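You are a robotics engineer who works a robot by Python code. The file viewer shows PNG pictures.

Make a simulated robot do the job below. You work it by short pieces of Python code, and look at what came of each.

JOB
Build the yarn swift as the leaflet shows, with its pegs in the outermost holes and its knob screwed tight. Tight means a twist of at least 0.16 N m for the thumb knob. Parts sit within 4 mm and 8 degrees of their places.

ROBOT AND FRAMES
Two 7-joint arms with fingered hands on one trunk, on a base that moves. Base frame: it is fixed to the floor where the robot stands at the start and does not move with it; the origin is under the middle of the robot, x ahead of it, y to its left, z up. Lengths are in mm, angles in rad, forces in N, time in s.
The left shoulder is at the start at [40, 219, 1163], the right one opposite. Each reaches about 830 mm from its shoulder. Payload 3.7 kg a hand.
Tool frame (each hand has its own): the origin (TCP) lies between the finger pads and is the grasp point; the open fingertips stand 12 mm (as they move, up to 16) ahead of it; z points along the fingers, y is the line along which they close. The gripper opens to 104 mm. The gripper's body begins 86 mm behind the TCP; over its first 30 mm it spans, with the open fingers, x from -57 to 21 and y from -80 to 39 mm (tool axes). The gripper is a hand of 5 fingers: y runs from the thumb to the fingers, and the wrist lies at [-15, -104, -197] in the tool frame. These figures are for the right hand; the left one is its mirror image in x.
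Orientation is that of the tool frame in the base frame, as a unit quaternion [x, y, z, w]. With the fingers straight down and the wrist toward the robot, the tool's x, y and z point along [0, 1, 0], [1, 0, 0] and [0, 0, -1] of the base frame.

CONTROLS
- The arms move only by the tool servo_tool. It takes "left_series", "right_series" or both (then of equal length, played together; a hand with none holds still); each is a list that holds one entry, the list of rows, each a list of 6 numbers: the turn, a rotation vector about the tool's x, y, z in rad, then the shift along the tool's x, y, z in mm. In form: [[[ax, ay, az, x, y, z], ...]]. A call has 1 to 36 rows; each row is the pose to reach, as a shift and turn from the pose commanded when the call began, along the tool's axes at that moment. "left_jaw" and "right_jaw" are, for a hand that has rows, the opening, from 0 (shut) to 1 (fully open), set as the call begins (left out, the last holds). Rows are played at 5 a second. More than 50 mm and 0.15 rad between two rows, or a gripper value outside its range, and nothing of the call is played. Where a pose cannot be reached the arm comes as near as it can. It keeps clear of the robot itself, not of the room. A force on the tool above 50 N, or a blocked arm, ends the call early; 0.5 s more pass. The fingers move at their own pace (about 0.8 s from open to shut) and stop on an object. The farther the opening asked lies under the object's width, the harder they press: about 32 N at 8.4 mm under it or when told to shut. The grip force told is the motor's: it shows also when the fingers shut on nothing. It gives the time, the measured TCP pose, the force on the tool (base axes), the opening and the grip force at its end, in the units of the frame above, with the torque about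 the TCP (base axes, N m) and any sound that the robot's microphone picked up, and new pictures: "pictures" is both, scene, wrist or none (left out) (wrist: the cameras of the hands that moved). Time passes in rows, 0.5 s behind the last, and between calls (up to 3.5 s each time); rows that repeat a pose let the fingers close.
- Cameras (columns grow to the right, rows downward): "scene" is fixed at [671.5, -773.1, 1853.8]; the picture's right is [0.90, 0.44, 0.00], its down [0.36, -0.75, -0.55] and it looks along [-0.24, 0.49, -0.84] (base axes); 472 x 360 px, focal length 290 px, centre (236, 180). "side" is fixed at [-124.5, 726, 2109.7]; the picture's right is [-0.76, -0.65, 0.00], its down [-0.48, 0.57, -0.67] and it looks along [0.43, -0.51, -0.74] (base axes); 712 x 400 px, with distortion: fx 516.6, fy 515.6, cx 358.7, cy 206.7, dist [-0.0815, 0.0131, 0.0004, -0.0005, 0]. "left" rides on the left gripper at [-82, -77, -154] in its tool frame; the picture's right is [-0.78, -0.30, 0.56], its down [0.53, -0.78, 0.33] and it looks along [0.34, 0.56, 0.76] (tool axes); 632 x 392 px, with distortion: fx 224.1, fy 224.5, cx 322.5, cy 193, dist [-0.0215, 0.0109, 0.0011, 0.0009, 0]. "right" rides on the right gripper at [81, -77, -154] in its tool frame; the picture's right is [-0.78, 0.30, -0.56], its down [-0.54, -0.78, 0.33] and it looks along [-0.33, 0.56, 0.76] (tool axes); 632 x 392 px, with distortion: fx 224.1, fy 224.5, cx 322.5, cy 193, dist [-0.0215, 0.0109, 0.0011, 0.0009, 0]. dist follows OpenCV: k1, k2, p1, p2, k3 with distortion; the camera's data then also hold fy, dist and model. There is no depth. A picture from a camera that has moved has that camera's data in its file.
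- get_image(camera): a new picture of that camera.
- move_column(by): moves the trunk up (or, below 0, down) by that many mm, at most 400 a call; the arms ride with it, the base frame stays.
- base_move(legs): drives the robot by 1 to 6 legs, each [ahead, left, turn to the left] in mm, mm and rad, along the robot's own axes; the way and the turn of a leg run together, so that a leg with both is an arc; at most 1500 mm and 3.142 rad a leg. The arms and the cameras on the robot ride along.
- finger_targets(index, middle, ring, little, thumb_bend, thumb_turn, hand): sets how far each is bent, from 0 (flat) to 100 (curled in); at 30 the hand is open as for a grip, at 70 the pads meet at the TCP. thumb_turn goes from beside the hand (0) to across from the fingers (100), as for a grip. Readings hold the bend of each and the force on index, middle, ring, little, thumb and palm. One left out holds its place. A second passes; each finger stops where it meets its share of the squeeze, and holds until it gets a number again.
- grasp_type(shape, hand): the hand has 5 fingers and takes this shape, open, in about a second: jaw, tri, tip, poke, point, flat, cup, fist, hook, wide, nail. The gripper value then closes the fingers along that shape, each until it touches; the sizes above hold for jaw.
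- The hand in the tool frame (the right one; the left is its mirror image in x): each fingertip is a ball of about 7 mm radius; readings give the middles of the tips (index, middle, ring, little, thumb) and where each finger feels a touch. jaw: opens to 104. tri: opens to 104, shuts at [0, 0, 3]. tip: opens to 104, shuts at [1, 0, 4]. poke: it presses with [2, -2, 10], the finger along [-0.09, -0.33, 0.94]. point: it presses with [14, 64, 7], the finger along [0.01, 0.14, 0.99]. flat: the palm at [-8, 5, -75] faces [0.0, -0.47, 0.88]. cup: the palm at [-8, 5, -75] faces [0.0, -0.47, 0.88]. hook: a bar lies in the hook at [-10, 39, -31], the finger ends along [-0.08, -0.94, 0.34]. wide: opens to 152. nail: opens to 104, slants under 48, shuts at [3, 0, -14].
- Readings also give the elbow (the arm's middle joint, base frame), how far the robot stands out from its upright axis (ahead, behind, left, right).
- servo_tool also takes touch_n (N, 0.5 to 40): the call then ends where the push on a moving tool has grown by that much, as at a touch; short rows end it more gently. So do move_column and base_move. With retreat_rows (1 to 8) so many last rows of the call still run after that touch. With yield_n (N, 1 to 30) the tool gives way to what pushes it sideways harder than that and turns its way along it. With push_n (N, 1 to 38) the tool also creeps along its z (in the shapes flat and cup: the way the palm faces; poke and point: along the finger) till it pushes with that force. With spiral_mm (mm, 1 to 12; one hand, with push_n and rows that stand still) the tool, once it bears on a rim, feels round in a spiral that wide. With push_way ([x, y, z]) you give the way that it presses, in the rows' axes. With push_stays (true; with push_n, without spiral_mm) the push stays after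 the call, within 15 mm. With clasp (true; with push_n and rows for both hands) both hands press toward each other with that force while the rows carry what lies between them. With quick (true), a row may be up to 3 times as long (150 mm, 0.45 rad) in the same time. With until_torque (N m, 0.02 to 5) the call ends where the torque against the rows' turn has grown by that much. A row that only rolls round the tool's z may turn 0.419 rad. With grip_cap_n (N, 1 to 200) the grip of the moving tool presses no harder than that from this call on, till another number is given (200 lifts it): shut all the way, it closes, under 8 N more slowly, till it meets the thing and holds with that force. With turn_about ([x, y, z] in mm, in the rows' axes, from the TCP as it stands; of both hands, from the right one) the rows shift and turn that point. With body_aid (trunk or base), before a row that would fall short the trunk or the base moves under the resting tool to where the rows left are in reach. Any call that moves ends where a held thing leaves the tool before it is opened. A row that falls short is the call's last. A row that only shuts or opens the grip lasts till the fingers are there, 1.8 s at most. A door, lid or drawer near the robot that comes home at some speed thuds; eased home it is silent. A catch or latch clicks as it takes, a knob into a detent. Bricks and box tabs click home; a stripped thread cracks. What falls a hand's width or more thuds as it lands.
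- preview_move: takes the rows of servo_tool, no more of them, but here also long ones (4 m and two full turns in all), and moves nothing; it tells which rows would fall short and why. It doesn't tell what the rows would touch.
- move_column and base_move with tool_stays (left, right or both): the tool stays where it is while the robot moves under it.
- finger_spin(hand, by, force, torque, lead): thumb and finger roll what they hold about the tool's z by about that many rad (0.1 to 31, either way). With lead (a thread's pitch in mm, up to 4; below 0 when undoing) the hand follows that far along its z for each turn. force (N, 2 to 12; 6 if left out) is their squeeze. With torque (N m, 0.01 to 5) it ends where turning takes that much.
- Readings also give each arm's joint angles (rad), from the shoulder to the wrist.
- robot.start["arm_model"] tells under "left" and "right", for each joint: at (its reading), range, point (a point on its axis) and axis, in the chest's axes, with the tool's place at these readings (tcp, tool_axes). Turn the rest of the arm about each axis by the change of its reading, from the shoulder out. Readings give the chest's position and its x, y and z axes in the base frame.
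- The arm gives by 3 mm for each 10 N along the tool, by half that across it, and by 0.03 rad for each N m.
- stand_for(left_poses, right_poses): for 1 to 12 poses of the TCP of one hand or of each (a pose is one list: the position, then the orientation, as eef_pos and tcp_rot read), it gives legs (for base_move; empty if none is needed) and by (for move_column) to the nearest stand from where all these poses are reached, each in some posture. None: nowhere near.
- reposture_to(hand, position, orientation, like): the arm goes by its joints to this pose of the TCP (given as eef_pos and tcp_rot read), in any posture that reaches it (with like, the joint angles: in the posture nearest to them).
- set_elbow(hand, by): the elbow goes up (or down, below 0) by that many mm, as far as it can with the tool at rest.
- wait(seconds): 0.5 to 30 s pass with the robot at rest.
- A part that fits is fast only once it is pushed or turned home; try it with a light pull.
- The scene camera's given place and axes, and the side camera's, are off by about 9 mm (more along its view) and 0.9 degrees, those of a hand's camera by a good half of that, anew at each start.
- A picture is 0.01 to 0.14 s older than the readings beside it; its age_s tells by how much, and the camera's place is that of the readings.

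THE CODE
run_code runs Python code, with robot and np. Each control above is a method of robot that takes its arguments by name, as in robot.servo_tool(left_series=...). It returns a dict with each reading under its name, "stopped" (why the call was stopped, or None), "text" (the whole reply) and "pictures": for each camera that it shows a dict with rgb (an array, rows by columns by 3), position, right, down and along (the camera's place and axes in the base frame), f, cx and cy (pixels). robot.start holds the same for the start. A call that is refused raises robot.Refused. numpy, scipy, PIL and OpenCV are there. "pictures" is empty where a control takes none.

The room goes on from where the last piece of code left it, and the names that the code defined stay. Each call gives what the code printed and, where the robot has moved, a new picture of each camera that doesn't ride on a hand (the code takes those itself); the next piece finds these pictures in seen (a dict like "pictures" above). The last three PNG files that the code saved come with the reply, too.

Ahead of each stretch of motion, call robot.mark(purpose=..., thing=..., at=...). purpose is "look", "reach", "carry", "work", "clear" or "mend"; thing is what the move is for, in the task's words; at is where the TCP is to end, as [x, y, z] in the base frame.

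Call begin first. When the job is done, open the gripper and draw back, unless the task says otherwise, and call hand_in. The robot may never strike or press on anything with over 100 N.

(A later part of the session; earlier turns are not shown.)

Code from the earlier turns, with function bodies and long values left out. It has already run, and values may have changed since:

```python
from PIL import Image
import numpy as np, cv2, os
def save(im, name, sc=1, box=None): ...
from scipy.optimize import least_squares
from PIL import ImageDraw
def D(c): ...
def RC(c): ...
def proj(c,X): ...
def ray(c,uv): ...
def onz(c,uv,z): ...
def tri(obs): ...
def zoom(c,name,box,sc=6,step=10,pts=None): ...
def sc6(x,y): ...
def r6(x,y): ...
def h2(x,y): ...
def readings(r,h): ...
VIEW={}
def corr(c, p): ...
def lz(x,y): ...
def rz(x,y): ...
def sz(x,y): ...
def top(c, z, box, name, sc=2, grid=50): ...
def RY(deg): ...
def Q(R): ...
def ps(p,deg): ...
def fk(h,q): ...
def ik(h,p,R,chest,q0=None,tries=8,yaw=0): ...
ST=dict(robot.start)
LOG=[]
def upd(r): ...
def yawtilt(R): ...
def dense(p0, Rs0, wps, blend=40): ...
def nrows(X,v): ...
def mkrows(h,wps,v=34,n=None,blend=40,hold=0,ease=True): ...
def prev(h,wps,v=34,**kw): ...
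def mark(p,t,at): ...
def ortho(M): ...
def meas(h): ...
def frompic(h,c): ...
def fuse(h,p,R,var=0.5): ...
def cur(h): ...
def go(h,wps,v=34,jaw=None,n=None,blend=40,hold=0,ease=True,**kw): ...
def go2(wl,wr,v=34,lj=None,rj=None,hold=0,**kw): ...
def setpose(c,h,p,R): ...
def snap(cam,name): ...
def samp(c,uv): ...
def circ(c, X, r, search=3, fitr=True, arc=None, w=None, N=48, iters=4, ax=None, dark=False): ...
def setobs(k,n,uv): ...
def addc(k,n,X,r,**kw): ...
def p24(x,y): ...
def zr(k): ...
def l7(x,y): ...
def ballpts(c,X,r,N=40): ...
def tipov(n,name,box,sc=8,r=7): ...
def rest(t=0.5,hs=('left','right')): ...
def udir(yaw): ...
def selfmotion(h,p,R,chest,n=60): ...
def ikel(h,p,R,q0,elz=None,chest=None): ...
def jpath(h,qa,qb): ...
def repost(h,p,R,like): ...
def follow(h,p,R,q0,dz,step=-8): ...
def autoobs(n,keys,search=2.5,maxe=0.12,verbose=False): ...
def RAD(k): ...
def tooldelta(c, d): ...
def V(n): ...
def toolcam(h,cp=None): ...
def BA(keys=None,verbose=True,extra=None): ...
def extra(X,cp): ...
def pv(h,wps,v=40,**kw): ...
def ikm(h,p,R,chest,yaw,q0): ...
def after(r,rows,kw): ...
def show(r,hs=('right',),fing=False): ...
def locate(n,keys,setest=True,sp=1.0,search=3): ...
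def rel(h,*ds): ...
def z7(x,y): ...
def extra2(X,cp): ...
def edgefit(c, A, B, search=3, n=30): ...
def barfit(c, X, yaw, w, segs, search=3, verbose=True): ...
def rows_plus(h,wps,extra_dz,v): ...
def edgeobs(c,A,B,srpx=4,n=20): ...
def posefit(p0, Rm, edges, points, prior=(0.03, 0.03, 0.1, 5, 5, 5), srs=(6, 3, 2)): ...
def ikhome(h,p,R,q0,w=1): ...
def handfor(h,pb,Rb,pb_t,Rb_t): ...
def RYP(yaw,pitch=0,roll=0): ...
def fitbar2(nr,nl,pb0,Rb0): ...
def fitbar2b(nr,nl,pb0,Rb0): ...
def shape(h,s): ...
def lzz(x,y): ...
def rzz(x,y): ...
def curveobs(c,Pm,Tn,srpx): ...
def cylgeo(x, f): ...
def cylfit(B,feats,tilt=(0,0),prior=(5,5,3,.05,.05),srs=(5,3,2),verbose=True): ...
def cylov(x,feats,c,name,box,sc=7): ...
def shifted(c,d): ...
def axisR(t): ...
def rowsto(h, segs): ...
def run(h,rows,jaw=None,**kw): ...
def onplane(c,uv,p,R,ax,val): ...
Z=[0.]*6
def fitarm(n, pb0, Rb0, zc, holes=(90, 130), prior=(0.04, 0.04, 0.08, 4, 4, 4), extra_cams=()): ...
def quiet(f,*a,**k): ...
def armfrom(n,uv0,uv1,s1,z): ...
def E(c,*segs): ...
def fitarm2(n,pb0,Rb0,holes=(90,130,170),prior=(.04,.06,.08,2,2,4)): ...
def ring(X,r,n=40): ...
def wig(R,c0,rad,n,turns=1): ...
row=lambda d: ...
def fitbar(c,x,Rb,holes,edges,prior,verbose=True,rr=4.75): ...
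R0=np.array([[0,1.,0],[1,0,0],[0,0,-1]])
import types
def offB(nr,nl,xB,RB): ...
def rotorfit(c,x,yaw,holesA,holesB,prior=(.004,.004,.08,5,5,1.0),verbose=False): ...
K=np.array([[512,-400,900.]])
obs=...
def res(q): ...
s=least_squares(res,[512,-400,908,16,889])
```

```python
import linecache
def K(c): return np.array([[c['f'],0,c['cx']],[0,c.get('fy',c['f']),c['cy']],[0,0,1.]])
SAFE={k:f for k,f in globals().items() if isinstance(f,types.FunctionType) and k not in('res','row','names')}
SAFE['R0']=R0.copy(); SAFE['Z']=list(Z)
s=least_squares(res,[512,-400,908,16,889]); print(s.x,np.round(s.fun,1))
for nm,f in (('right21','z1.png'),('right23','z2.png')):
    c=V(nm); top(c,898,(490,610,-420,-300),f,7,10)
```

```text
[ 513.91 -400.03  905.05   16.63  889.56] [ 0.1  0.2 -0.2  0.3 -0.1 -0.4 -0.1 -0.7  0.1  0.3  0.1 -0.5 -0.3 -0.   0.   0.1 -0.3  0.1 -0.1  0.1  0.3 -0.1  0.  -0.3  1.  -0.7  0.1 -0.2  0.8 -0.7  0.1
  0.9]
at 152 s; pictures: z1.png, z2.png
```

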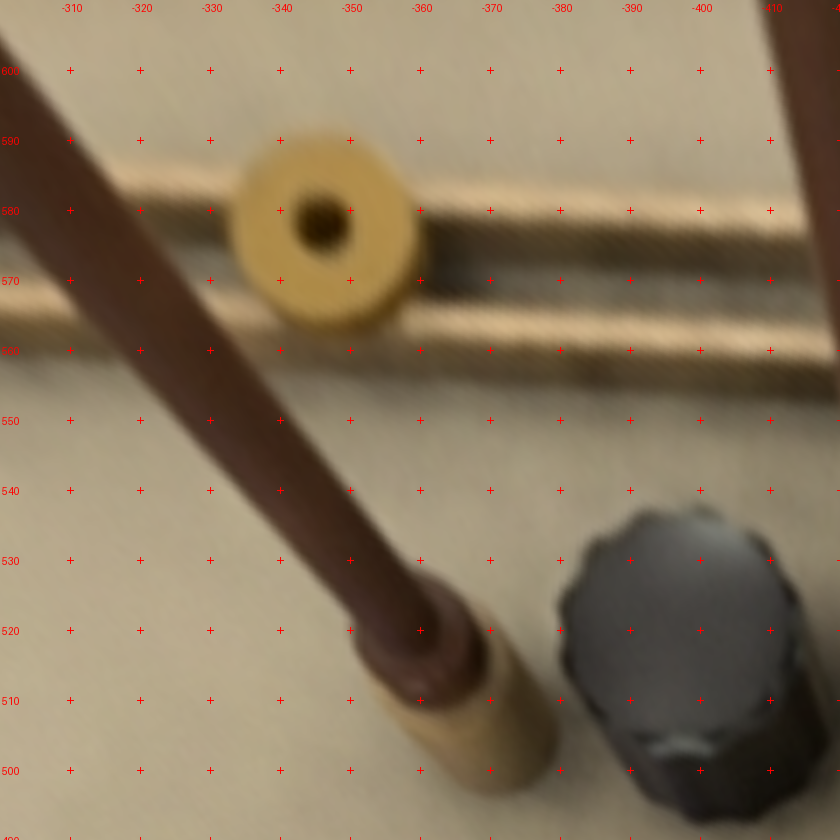

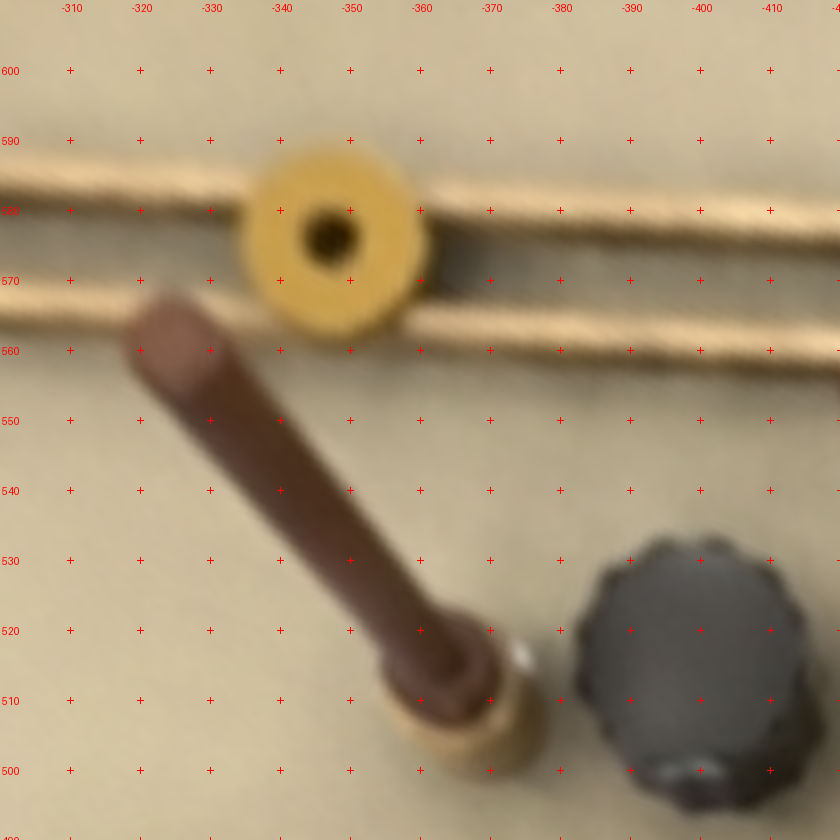

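```python
def planeview(c,o,e1,e2,rng1,rng2,name,sc=5,grid=10):
    a=np.arange(rng1[0],rng1[1],1/sc); b=np.arange(rng2[0],rng2[1],1/sc)
    P=o+a[None,:,None]*e1+b[:,None,None]*e2
    uv=proj(c,P.reshape(-1,3)).reshape(len(b),len(a),2).astype(np.float32)
    im=cv2.remap(np.asarray(c['rgb']).astype(np.uint8),uv[...,0]-.5,uv[...,1]-.5,cv2.INTER_CUBIC)
    im=(255*(im/255.)**0.7).astype(np.uint8)
    I=Image.fromarray(im); d=ImageDraw.Draw(I)
    for u in range(int(np.ceil(rng1[0]/grid))*grid,int(rng1[1]),grid):
        d.text(((u-rng1[0])*sc,0),str(u),fill=(255,0,0))
        for v in range(int(np.ceil(rng2[0]/grid))*grid,int(rng2[1]),grid):
            x_,y_=(u-rng1[0])*sc,(v-rng2[0])*sc; d.line([(x_-2,y_),(x_+2,y_)],fill=(255,0,0)); d.line([(x_,y_-2),(x_,y_+2)],fill=(255,0,0))
    for v in range(int(np.ceil(rng2[0]/grid))*grid,int(rng2[1]),grid): d.text((0,(v-rng2[0])*sc),str(v),fill=(255,0,0))
    I.save(name)
pl,Rl=cur('left')
planeview(V('right38'),pl,Rl[:,1],Rl[:,2],(-110,80),(-170,30),'z1.png')
print(ST['left_fingertips'])
```

```text
[[-5.7, 38.3, 4.3], [11.2, 39.0, 4.3], [27.4, 39.8, 0.3], [42.0, 41.8, -12.2], [0.0, -40.2, 3.5]]
at 152 s; pictures: z1.png
```

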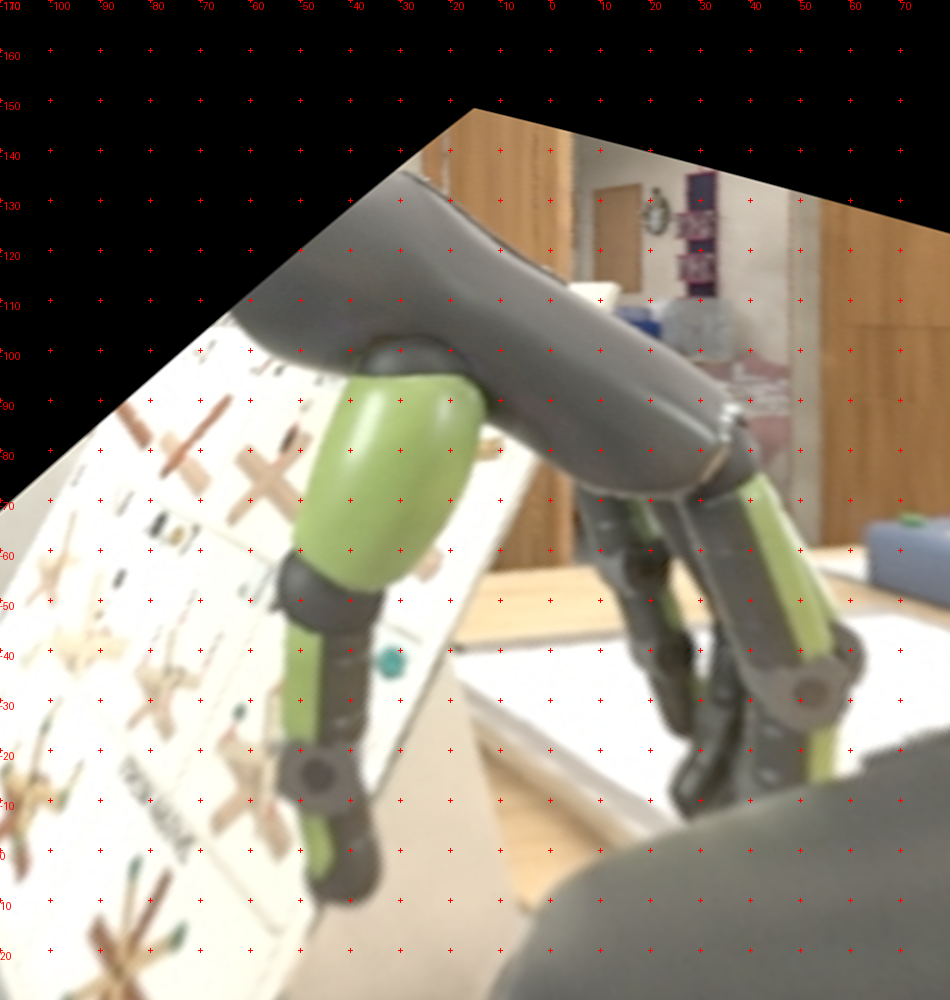

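```python
p,R=cur('right')
mark('clear','upper arm',list(p+[0,-10,45]))
r=go('right',[(p+[0,0,22],R,8),(p+[0,-14,45],RY(85))],v=26)
mark('reach','brass washer',[574,-347.4,901.4])
shape('right','tip')
wps=[((590,-230,1000),RY(10),50),((574,-347.4,975),RY(-5),25),((574,-347.4,928),RY(-5))]
print(rows_plus('right',wps,28,38))
r=go('right',wps,v=38,jaw=0.38); show(r,fing=True)
c=snap('right','right44'); save(c,'r.png',2)
c=snap('left','left32'); save(c,'l.png',2)
```

```text
dev right [-0.92 -0.79  0.8 ] [-0.34  0.01  0.07]
('every row is in reach', 18)
 dev right [-1.7  0.2 -1. ] [ 0.14 -0.49  0.22]
t 158.0 stopped None
right [ 573.16 -347.3   927.5 ] ypr [-4.88 -0.27  0.1 ] F [-0.3, -1.2, -0.1] M [0.0, 0.01, -0.01] w 39.1 grip 0.1 elb [221.6, -469.8, 999.3] q [0.52, 0.918, -0.281, 1.936, 0.764, -1.484, 0.532]
  tips [[0.0, 27.0, 4.5], [-9.2, -4.1, -46.9], [-25.1, -6.6, -55.0], [-35.2, -8.3, -61.8], [-0.2, -26.6, 3.3]] ff [0.0, 0.0, 0.0, 0.0, 0.0, 0.0] touch None
  >> right joints allow a turn about the tool's z of [0.873, -3.316]
 picdev right [-0.25 -1.19 -0.63]
 picdev left [ 0.67 -2.29 -1.52]
at 158 s; pictures: scene, side, r.png, l.png
```

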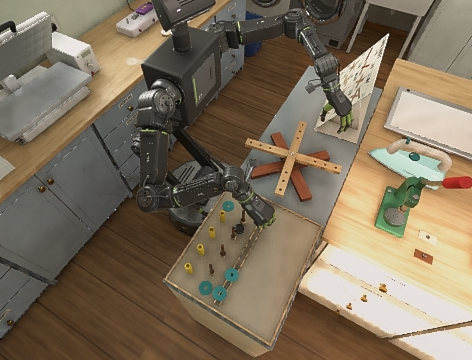

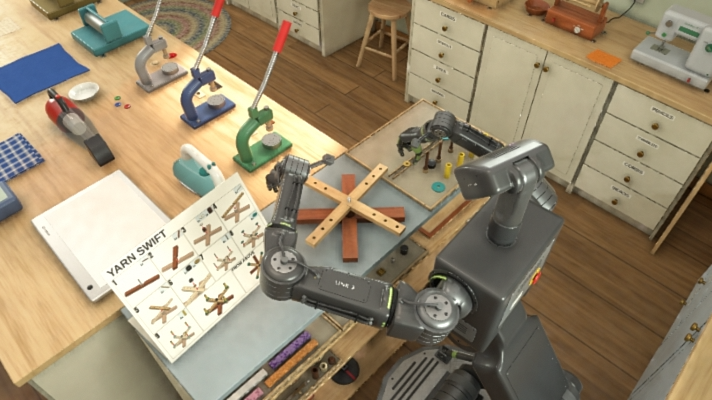

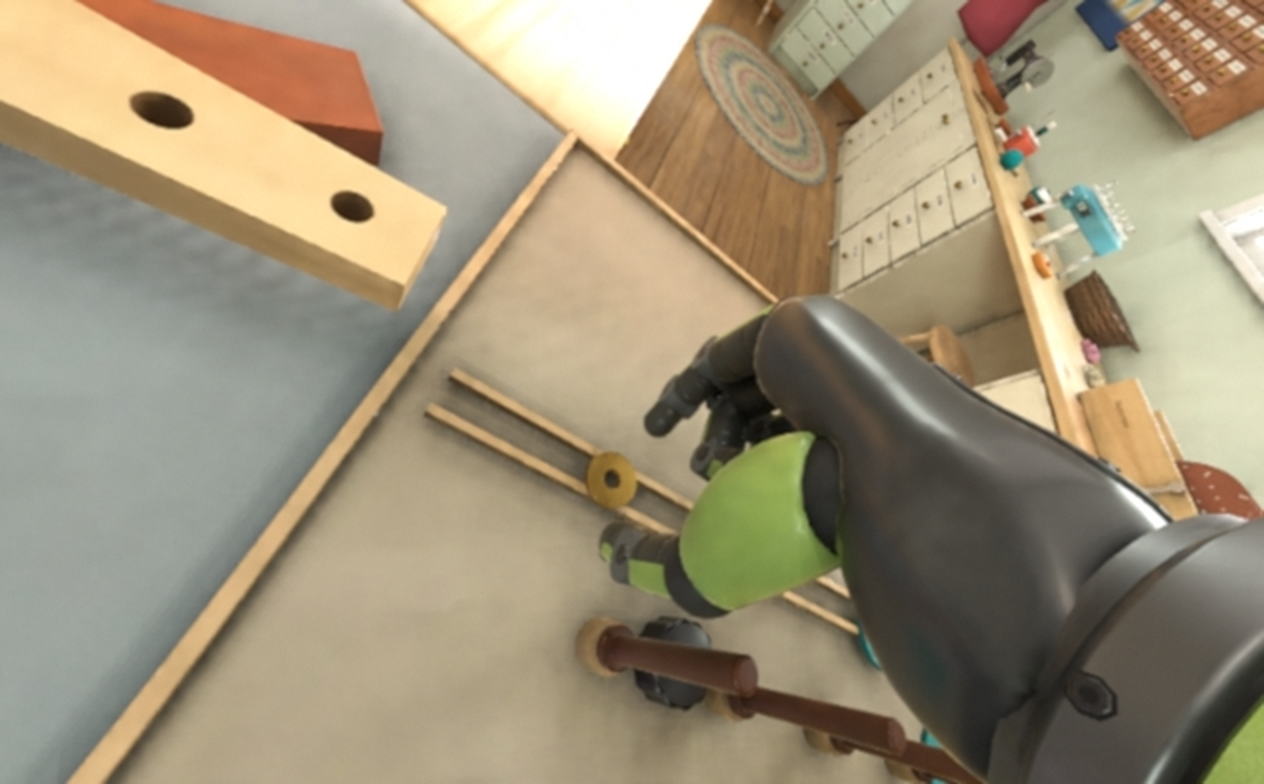

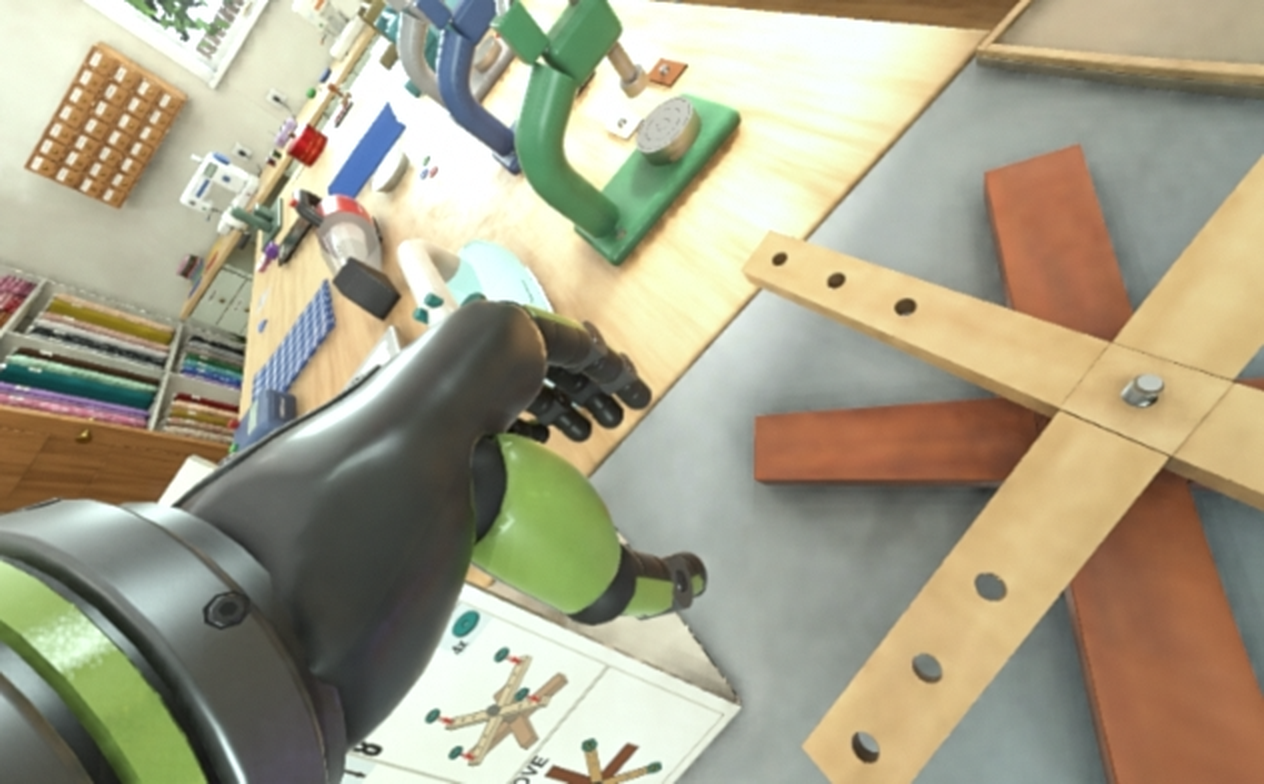

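```python
c=V('right44')
X,r_,e=circ(c,(576,-347.4,898.4),4.3,search=3,dark=True); print(X,r_,e)
X2,r_,e=circ(c,(576,-347.4,898.4),13,search=3,arc=[(-140,30)]); print(X2,r_,e)
obsw=[(V(n),proj(V(n),circ(V(n),(576.5,-347,898.4),4.3,search=3,dark=True)[0])[0]) for n in ('right21','right22','right23','right20','right44','right16','right15')]
print(tri(obsw))
top(c,896,(550,600,-375,-320),'z1.png',16,5)
print(cur('right')[0],meas('right')[0])
```

```text
[ 576.84 -347.83  898.4 ] 4.1976943849168 0.07000307600973746
[ 576.98 -348.15  898.4 ] 12.913183942203101 0.11251309742961664
(array([ 576.47, -347.27,  898.27]), [array([-0.4,  0.9]), array([-0.3, -0.3]), array([ 0.4, -0.1]), array([-0. , -0.3]), array([-0.7,  0.2]), array([ 0.3, -0.5]), array([0.4, 0.5])])
[ 573.07 -347.69  927.29] [ 572.3 -347.2  927. ]
at 158 s; pictures: z1.png
```

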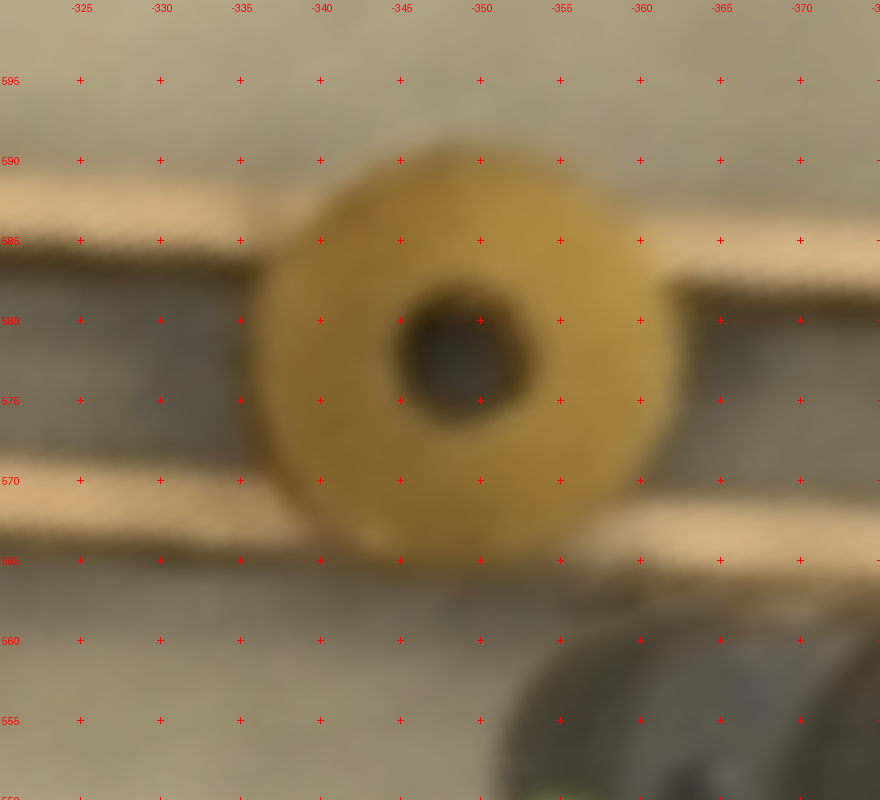

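```python
g=np.array([576.5,-347.7,901.6]); Rg=RY(-4)
r=go('right',[(g+[0,0,14],Rg,6),(g,Rg)],v=10,touch_n=3); show(r,fing=True)
if not r['stopped']:
    r=run('right',[Z]*3,jaw=0.0,grip_cap_n=6); show(r,fing=True)
c=snap('right','right45'); zoom(c,'z1.png',(280,190,370,280),10)
```

```text
dev right [-0.3  0.7 -0.2] [-0.16  0.01 -0.37]
t 160.5 stopped None
right [ 576.42 -347.51  901.55] ypr [-4.13 -0.   -0.06] F [-0.2, -0.7, -0.5] M [0.05, -0.04, 0.01] w 39.1 grip 0.0 elb [220.9, -462.5, 992.7] q [0.483, 0.901, -0.302, 1.901, 0.73, -1.426, 0.517]
  tips [[0.0, 27.0, 4.5], [-9.2, -4.1, -46.9], [-25.1, -6.6, -55.0], [-35.2, -8.3, -61.8], [-0.2, -26.6, 3.3]] ff [0.1, 0.0, 0.0, 0.1, 0.0, 0.0] touch None
  >> right joints allow a turn about the tool's z of [2.443, -3.316]
 dev right [-0.02  0.41  1.35] [-0.03 -0.08 -0.25]
t 162.4 stopped None
right [ 576.42 -347.42  901.85] ypr [-4.19 -0.02 -0.06] F [0.9, 0.4, 3.3] M [0.02, 0.01, 0.02] w 18.1 grip 5.1 elb [220.6, -464.2, 991.0] q [0.487, 0.901, -0.302, 1.901, 0.731, -1.428, 0.517]
  tips [[0.3, 12.6, 3.5], [-9.8, -4.6, -53.4], [-24.9, -6.0, -61.8], [-35.9, -6.7, -67.8], [0.0, -14.2, 1.7]] ff [2.3, 0.0, 0.0, 0.0, 1.4, 0.0] touch [[1.0, 11.6, 7.0], None, None, None, [1.2, -10.4, 7.5]]
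  >> right_mean force [0.0, -0.19, 0.6]
  >> right joints allow a turn about the tool's z of [2.443, -3.316]
 picdev right [-0.26  1.1   0.55]
at 162 s; pictures: scene, side, z1.png
```

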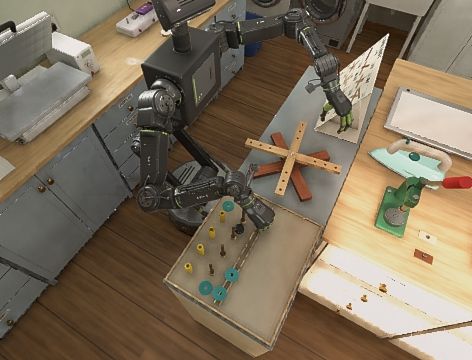

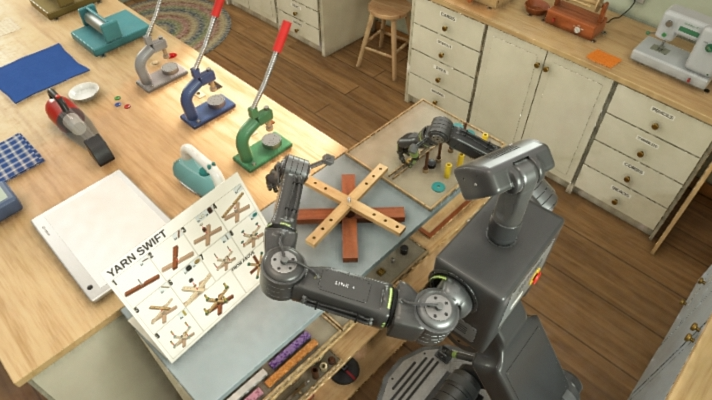

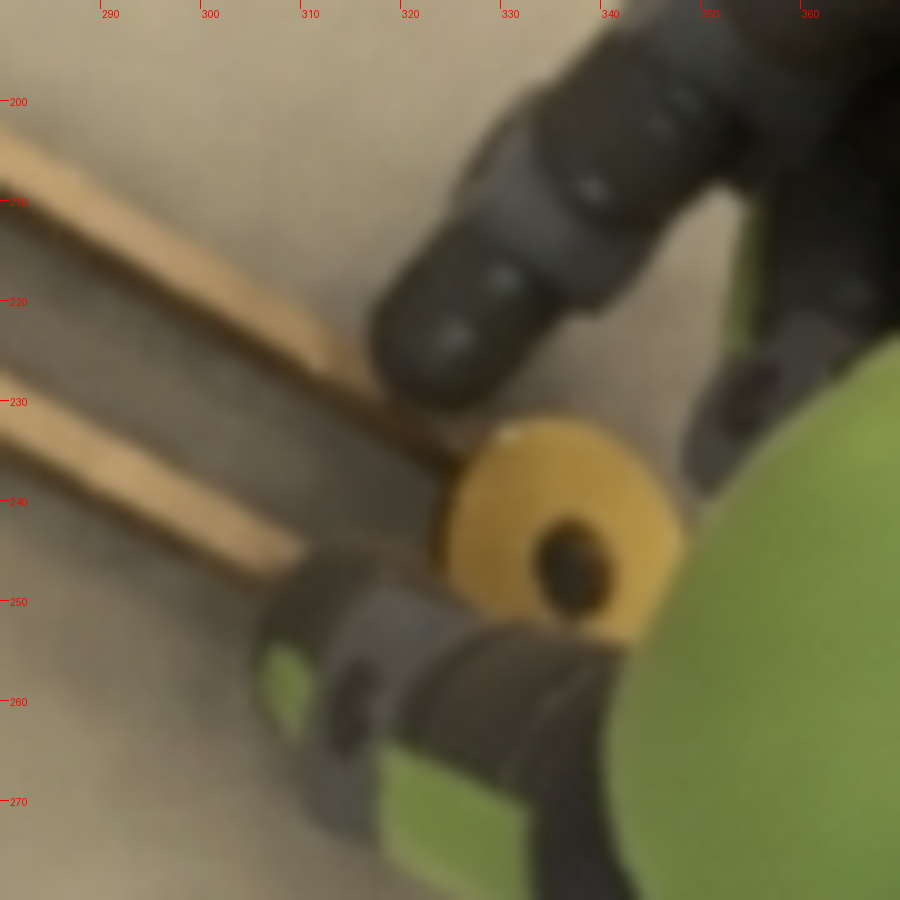

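```python
c=V('right45')
print(onz(c,np.array([337.3,246.8]),898.3))
X0=onz(c,np.array([337.3,246.8]),898.3)
X,r_,e=circ(c,X0,4.3,search=2,dark=True); print(X,r_,e)
X2,r_,e=circ(c,X0,13,search=2,arc=[(-60,110)]); print(X2,r_,e)
top(c,898.3,(550,600,-390,-325),'z1.png',14,5)
tipov('right45','z2.png',(290,200,360,285),10)
# rail height: rail end corners seen from several places
for nm in ('right44','right23','right16'):
    cc=V(nm); print(nm,cc['position'],proj(cc,np.array([[571,-272,896],[589,-273,896]])))
for L in LOG[-2:]: print(L['text'][:1500])
```

```text
[ 576.38 -365.4   898.3 ]
[ 576.4  -365.64  898.3 ] 4.177728479436987 0.061586013789091176
[ 576.38 -365.39  898.3 ] 12.846692685094112 0.07185233595511327
right44 [ 506.65 -261.47 1077.32] [[223.3  209.49]
 [234.38 191.41]]
right23 [ 405.54 -454.5  1136.06] [[255.72  96.47]
 [267.51  97.11]]
right16 [ 441.39 -217.34 1064.69] [[320.14 193.19]
 [327.93 181.56]]
clock: 160.5
left_eef_pos: [672.0, 91.4, 1031.7]
left_tcp_rot: [0.82, 0.572, 0.001, 0.0]
left_contact_force: [0.3, 0.6, -0.9]
left_moment: [0.0, 0.01, -0.03]
left_width: 65.1
left_finger_force: 0.1
left_shape: jaw
left_bend: [45.0, 45.0, 46.0, 45.0, 44.0, 99.0]
left_finger forces: [0.0, 0.0, 0.0, 0.0, 0.0, 0.1]
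left_fingertips: [[-5.7, 38.3, 4.3], [11.2, 39.0, 4.3], [27.4, 39.8, 0.3], [42.0, 41.8, -12.2], [0.0, -40.2, 3.5]]
left_joint angles: [1.791, 0.545, -1.677, 1.489, 1.365, -1.065, 0.681]
left_elbow: [384.6, 363.0, 1218.4]
right_eef_pos: [576.2, -347.0, 901.4]
right_tcp_rot: [0.734, 0.68, -0.001, 0.001]
right_contact_force: [-0.2, -0.7, -0.5]
right_moment: [0.05, -0.04, 0.01]
right_width: 39.1
right_finger_force: 0.0
right_shape: tip
right_bend: [54.0, 93.0, 95.0, 96.0, 55.0, 100.0]
right_finger forces: [0.1, 0.0, 0.0, 0.1, 0.0, 0.0]
right_fingertips: [[0.0, 27.0, 4.5], [-9.2, -4.1, -46.9], [-25.1, -6.6, -55.0], [-35.2, -8.3, -61.8], [-0.2, -26.6, 3.3]]
right_joint angles: [0.483, 0.901, -0.302, 1.901, 0.73, -1.426, 0.517]
right_elbow: [220.9, -462.5, 992.7]
right joints allow a turn about the tool's z of: [2.443, -3.316]
trunk travel left (down, up): [-398.0, 74.0]
robot x, y, heading: [69.1, 2.4, -0.0]
stands out: [673.0, 345.0, 435.0, 543.0]
chest position: [73.4, -0.4, 1161.0]
chest axes: [[1.0, -0.0001, -0.0024], [0.0001, 1.0, 0.0009], [0.0024, -0.0009, 1.0]]
clock: 162.4
left_eef_pos: [671.9, 91.6, 1031.8]
left_tcp_rot: [0.82, 0.572, 0.001, 0.0]
left_contact_force: [0.1, -0.2, -0.8]
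left_mean force: [-0.11, 0.03, 0.2]
left_moment: [0.03, -0.01, 0.0]
left_width: 65.1
left_finger_force: 0.1
left_shape: jaw
left_bend: [45.0, 45.0, 46.0, 45.0, 44.0, 99.0]
left_finger forces: [0.0, 0.1, 0.0, 0.0, 0.0, 0.1]
left_fingertips: [[-5.7, 38.3, 4.3], [11.2, 39.0, 4.3], [27.4, 39.8, 0.3], [42.0, 41.8, -12.2], [0.0, -40.2, 3.5]]
left_joint angles: [1.791, 0.545, -1.677, 1.487, 1.367, -1.065, 0.679]
left_elbow: [384.6, 363.0, 1218.4]
right_eef_pos: [576.4, -347.1, 902.9]
right_tcp_rot: [0.734, 0.68, 0.0, 0.001]
right_contact_force: [0.9, 0.4, 3.3]
right_mean force: [0.0, -0.19, 0.6]
right_moment: [0.02, 0.01, 0.02]
right_width: 18.1
right_finger_force: 5.1
right_shape: tip
right_bend: [65.0, 98.0, 100.0, 100.0, 63.0, 100.0]
right_finger forces: [2.3, 0.0, 0.0, 0.0, 1.4, 0.0]
right_fingertips: [[0.3, 12.6, 3.5], [-9.8, -4.6, -53.4], [-24.9, -6.0, -61.8], [-35.9, -6.7, -67.8], [0.0, -14.2, 1.7]]
right_touch: [[1.0, 11.6, 7.0], -, -, -, [1.2, -10.4, 7.5]]
right_joint angles: [0.487, 0.901, -0.302, 1.901, 0.731, -1.428, 0.517]
right_elbow: [220.6, -464.2, 991.0]
right joints allow a turn about the tool's z of: [2.443, -3.316]
trunk travel left (down, up): [-398.0, 74.0]
robot x, y, heading: [69.1, 2.4, -0.0]
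stands out: [673.0, 345.0, 435.0, 543.0]
chest position: [73.1, -0.2, 1161.0]
chest axes: [[1.0, -0.0001, -0.0021], [0.0001, 1.0, 0.0007], [0.0
at 162 s; pictures: z1.png, z2.png
```

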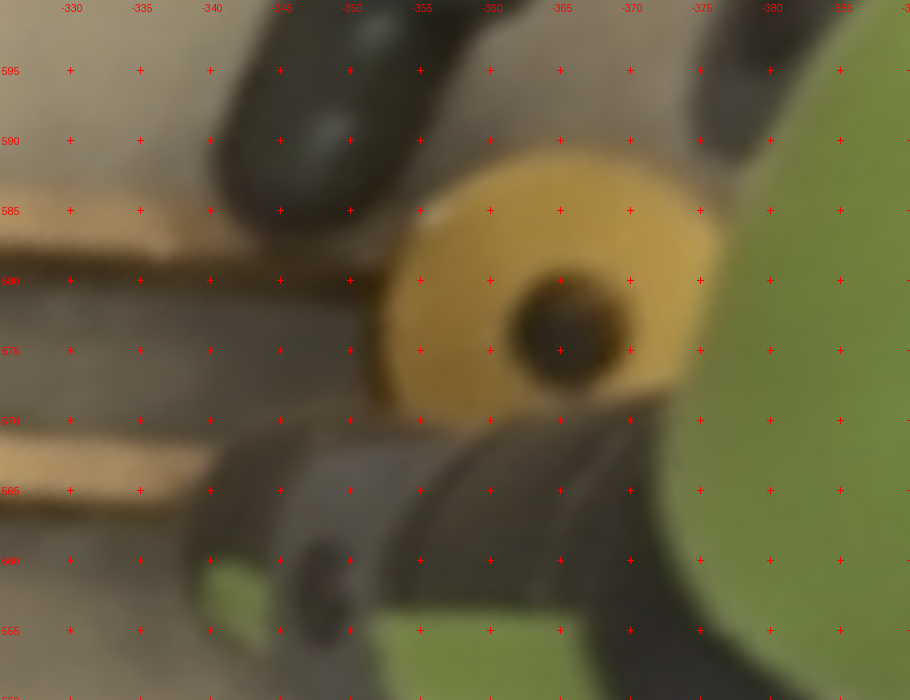

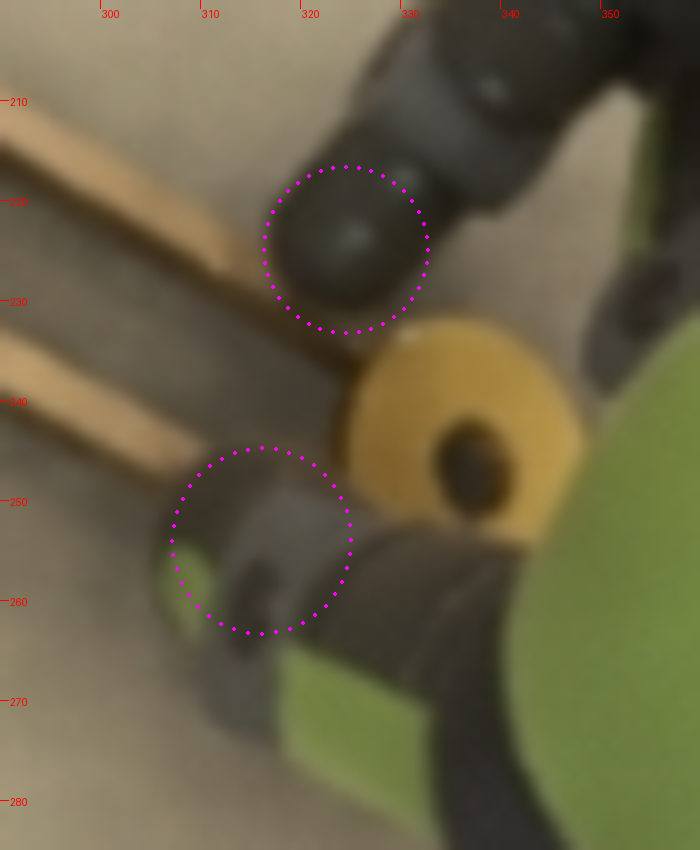

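```python
for L in LOG:
    if L.get('right_shape')=='nail':
        print(L.get('clock'),L.get('right_eef_pos'),L.get('right_width'),L.get('right_finger_force'),L.get('right_contact_force'),'idx',L['right_fingertips'][0],'th',L['right_fingertips'][4],L.get('right_finger forces'),L.get('right_touch'))
save(V('left14'),'z1.png',2)
zoom(V('right23'),'z2.png',(290,190,390,290),9)
zoom(V('right21'),'z3.png',(290,190,390,290),9)
```

```text
71.2 [575.0, -74.3, 1013.5] 92.4 0.1 [1.0, 0.1, -0.5] idx [0.9, 57.9, 2.4] th [0.1, -59.3, 2.0] [0.1, 0.0, 0.1, 0.1, 0.0, 0.1] None
79.5 [513.8, -471.9, 974.4] 49.0 0.0 [-0.9, -0.1, 0.0] idx [1.1, 31.2, -13.7] th [1.3, -32.1, -13.6] [0.1, 0.0, 0.0, 0.1, 0.0, 0.1] None
84.8 [513.1, -470.5, 883.4] 48.9 0.0 [0.3, 0.0, 1.0] idx [1.1, 31.2, -13.7] th [1.3, -32.1, -13.6] [0.3, 0.0, 0.0, 0.0, 0.9, 0.1] [None, None, None, None, [-2.8, -25.8, -6.1]]
87.0 [513.0, -470.9, 882.9] 30.7 5.1 [0.5, -0.3, 3.2] idx [1.9, 22.3, -14.5] th [1.6, -24.6, -13.7] [7.2, 0.1, 0.1, 0.0, 7.2, 0.0] [[1.1, 16.6, -9.7], None, None, None, [-1.2, -19.4, -6.6]]
89.0 [512.1, -472.5, 985.8] 30.4 5.2 [0.2, -0.1, -1.0] idx [1.8, 21.5, -12.7] th [1.6, -24.8, -14.7] [5.7, 0.0, 0.0, 0.0, 5.5, 0.1] [[0.3, 18.1, -7.5], None, None, None, [-1.3, -19.4, -7.3]]
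93.4 [577.3, -49.3, 970.1] 30.5 4.9 [0.7, 0.8, 0.1] idx [3.3, 22.2, -14.3] th [2.2, -25.3, -14.0] [6.3, 0.0, 0.0, 0.0, 6.2, 0.1] [[-2.8, 16.8, -7.7], None, None, None, [-1.6, -20.6, -6.9]]
96.2 [578.6, -49.8, 948.0] 30.6 4.7 [0.3, 2.0, -0.5] idx [3.3, 22.2, -14.3] th [2.2, -25.3, -14.0] [6.2, 0.1, 0.0, 0.0, 5.3, 0.1] [[-1.1, 17.5, -8.7], None, None, None, [-2.6, -19.7, -6.6]]
97.3 [579.1, -47.7, 932.8] 29.8 4.7 [-0.3, 0.7, -0.6] idx [2.3, 22.2, -13.3] th [1.7, -25.7, -14.3] [5.6, 0.0, 0.0, 0.0, 5.6, 0.0] [[-2.4, 17.6, -6.4], None, None, None, [-2.4, -18.5, -7.1]]
100.5 [591.5, -106.3, 1009.5] 47.6 0.0 [0.2, 0.4, -0.4] idx [1.1, 31.5, -14.9] th [0.9, -30.5, -14.1] [0.0, 0.0, 0.1, 0.0, 0.1, 0.0] None
at 162 s; pictures: z1.png, z2.png, z3.png
```

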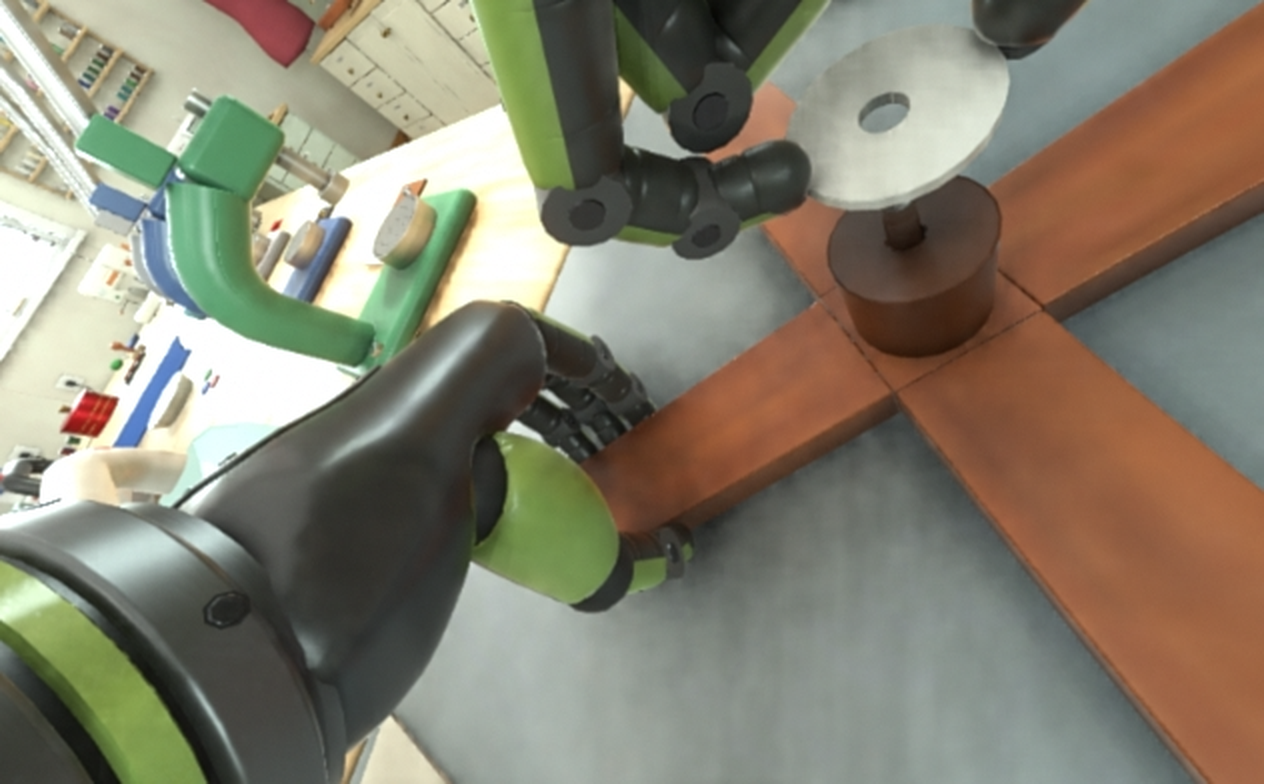

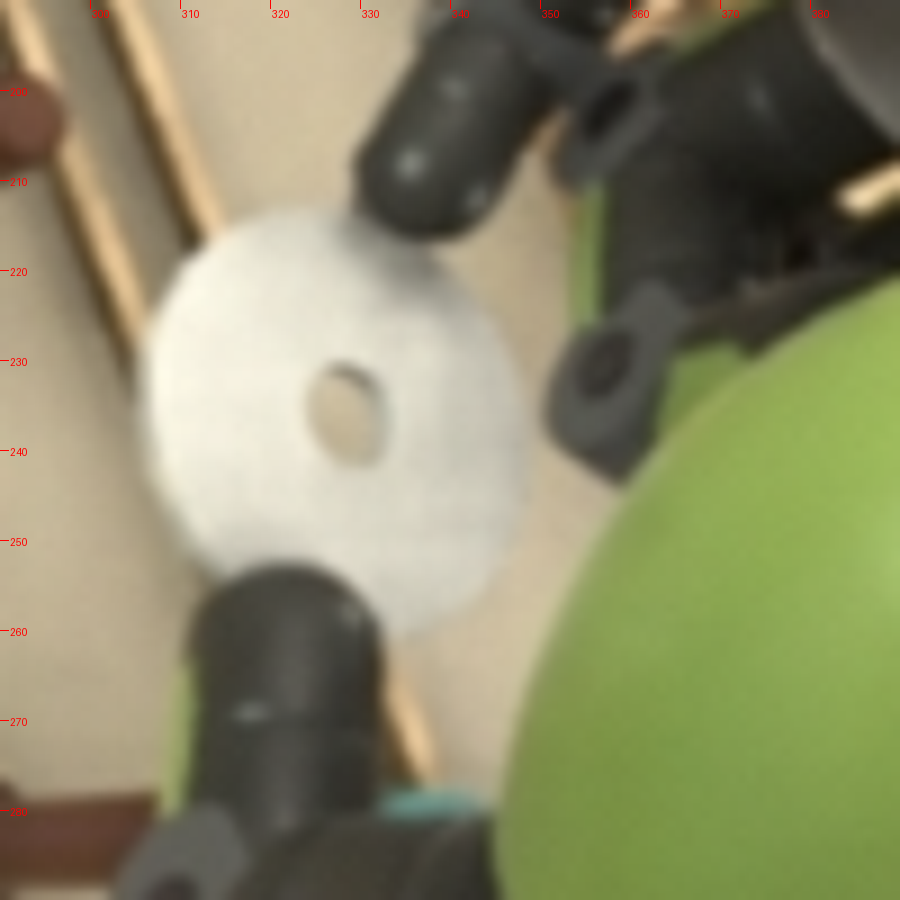

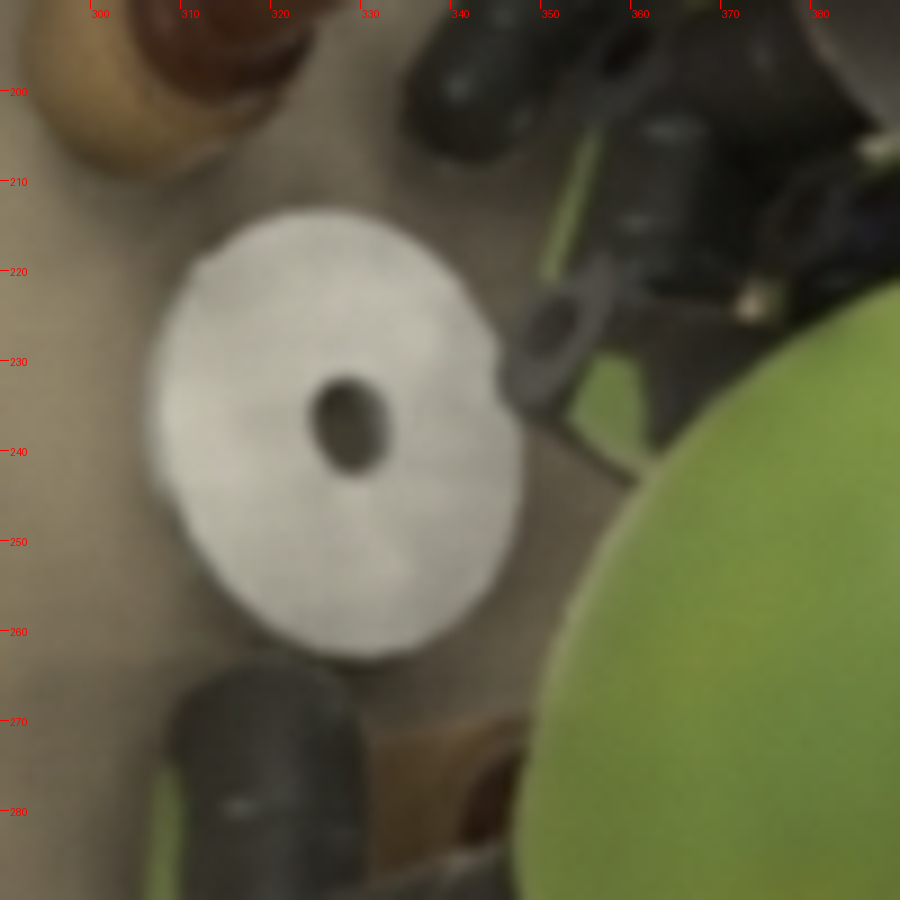

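```python
mark('mend','brass washer',[576.4,-365.5,890])
p,R=cur('right')
wb=np.array([576.4,-365.5,898.3])
r=go('right',[(p+[0,0,14],R,5),((wb[0],wb[1],926),RY(55))],v=30,jaw=0.36); show(r)
shape('right','nail')
r=go('right',[((wb[0],wb[1],903),RY(55))],v=8,jaw=0.34,hold=1); show(r,fing=True)
c=snap('right','right46'); zoom(c,'z1.png',(280,185,380,285),9)
X,r_,e=circ(c:=V('right46'),wb,4.3,search=3,dark=True); print(X,r_,e)
X2,r_,e=circ(c,wb,12.9,search=3); print(X2,r_,e); print(cur('right')[0])
```

```text
dev right [ 0.1  0.1 -0.5] [0.29 0.15 0.09]
t 165.5 stopped None
right [ 576.42 -365.48  925.91] ypr [55.02 -0.04  0.08] F [-0.3, 0.4, 0.6] M [-0.01, 0.03, -0.02] w 37.2 grip 0.1 elb [252.0, -468.7, 1023.8] q [0.707, 0.923, -0.309, 1.452, 1.475, -1.51, -0.784]
  >> right joints allow a turn about the tool's z of [3.665, -2.094]
 dev right [ 0.1  1.2 -0.9] [-0.   -0.   -0.02]
t 168.3 stopped None
right [ 576.42 -365.31  902.86] ypr [54.99  0.    0.  ] F [1.0, -0.2, -0.1] M [0.01, -0.04, 0.01] w 34.0 grip 0.1 elb [246.4, -466.1, 1014.2] q [0.66, 0.916, -0.311, 1.447, 1.459, -1.466, -0.812]
  tips [[1.8, 21.9, -15.6], [-8.6, -4.1, -48.1], [-24.7, -7.2, -56.0], [-36.8, -7.9, -61.6], [1.1, -26.0, -15.3]] ff [0.1, 0.0, 0.0, 0.1, 0.0, 0.0] touch None
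  >> right joints allow a turn about the tool's z of [2.094, -2.094]
 picdev right [ 1.77 -1.52  0.24]
[ 576.62 -365.31  898.3 ] 4.166925457389452 0.03801243866486173
[ 575.67 -365.5   898.3 ] 13.400537700243362 0.2119488943908643
[ 576.65 -365.52  902.89]
at 168 s; pictures: scene, side, z1.png
```

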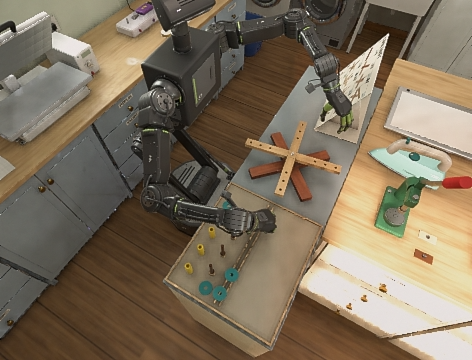

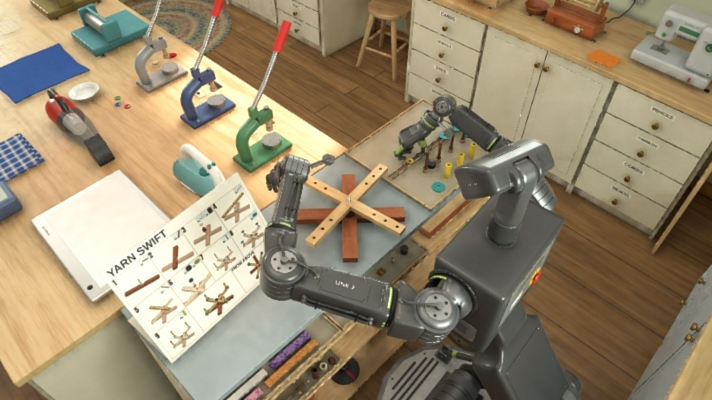

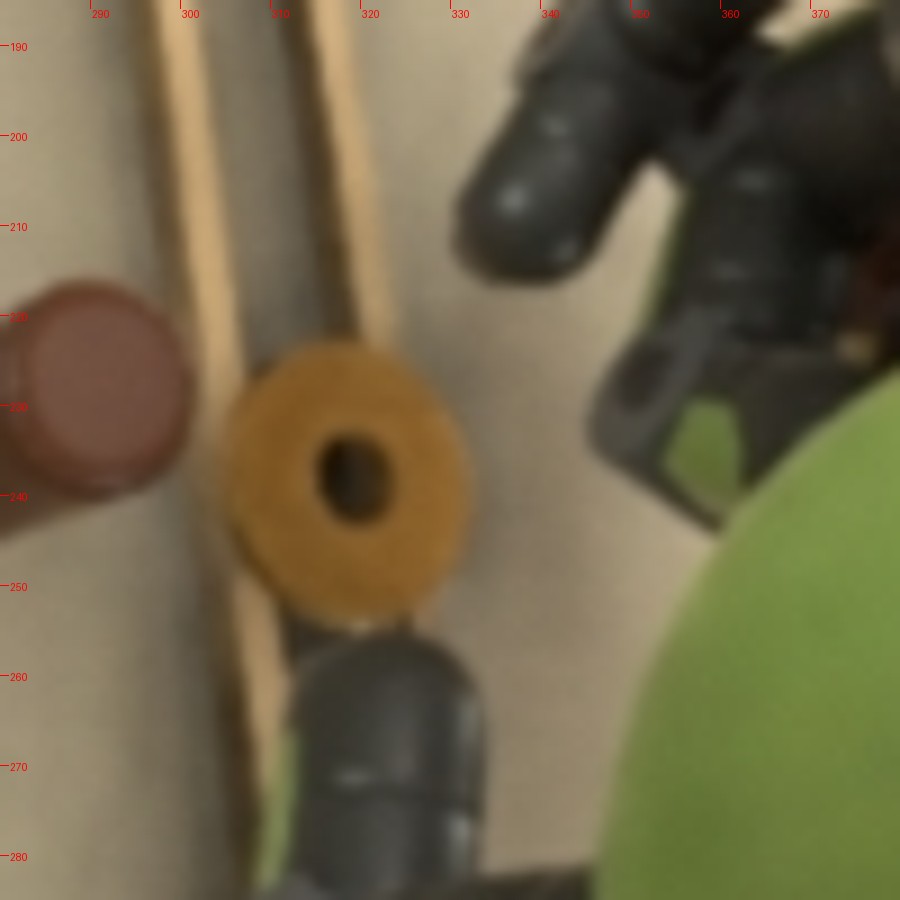

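```python
mark('reach','brass washer',[578.2,-364.6,890])
Rg=RY(55); g=np.array([576.6,-365.3,0])-Rg@[1.0,-1.6,0]
rows=rowsto('right',[((g[0],g[1],895),Rg,2),((g[0],g[1],887.5),Rg,4)])
r=run('right',rows,touch_n=2.5); show(r,fing=True)
c=snap('right','right47'); zoom(c,'z1.png',(280,185,380,285),9)
```

```text
dev right [1.16 1.46 0.  ] [ 0.    0.   -0.02]
t 170.0 stopped None
right [ 578.5  -364.36  887.5 ] ypr [54.99  0.    0.  ] F [-0.2, 0.0, 1.9] M [0.08, -0.01, 0.0] w 36.0 grip 0.1 elb [244.2, -464.3, 1012.9] q [0.641, 0.901, -0.316, 1.431, 1.447, -1.438, -0.831]
  tips [[2.3, 23.5, -14.4], [-9.0, -4.0, -47.1], [-25.7, -7.3, -54.7], [-37.0, -7.8, -61.3], [1.3, -25.9, -14.8]] ff [1.5, 0.0, 0.0, 0.1, 0.1, 0.1] touch [[5.9, 20.8, -7.1], None, None, None, None]
  >> right joints allow a turn about the tool's z of [2.094, -2.094]
 picdev right [0.92 0.16 1.16]
at 170 s; pictures: scene, side, z1.png
```

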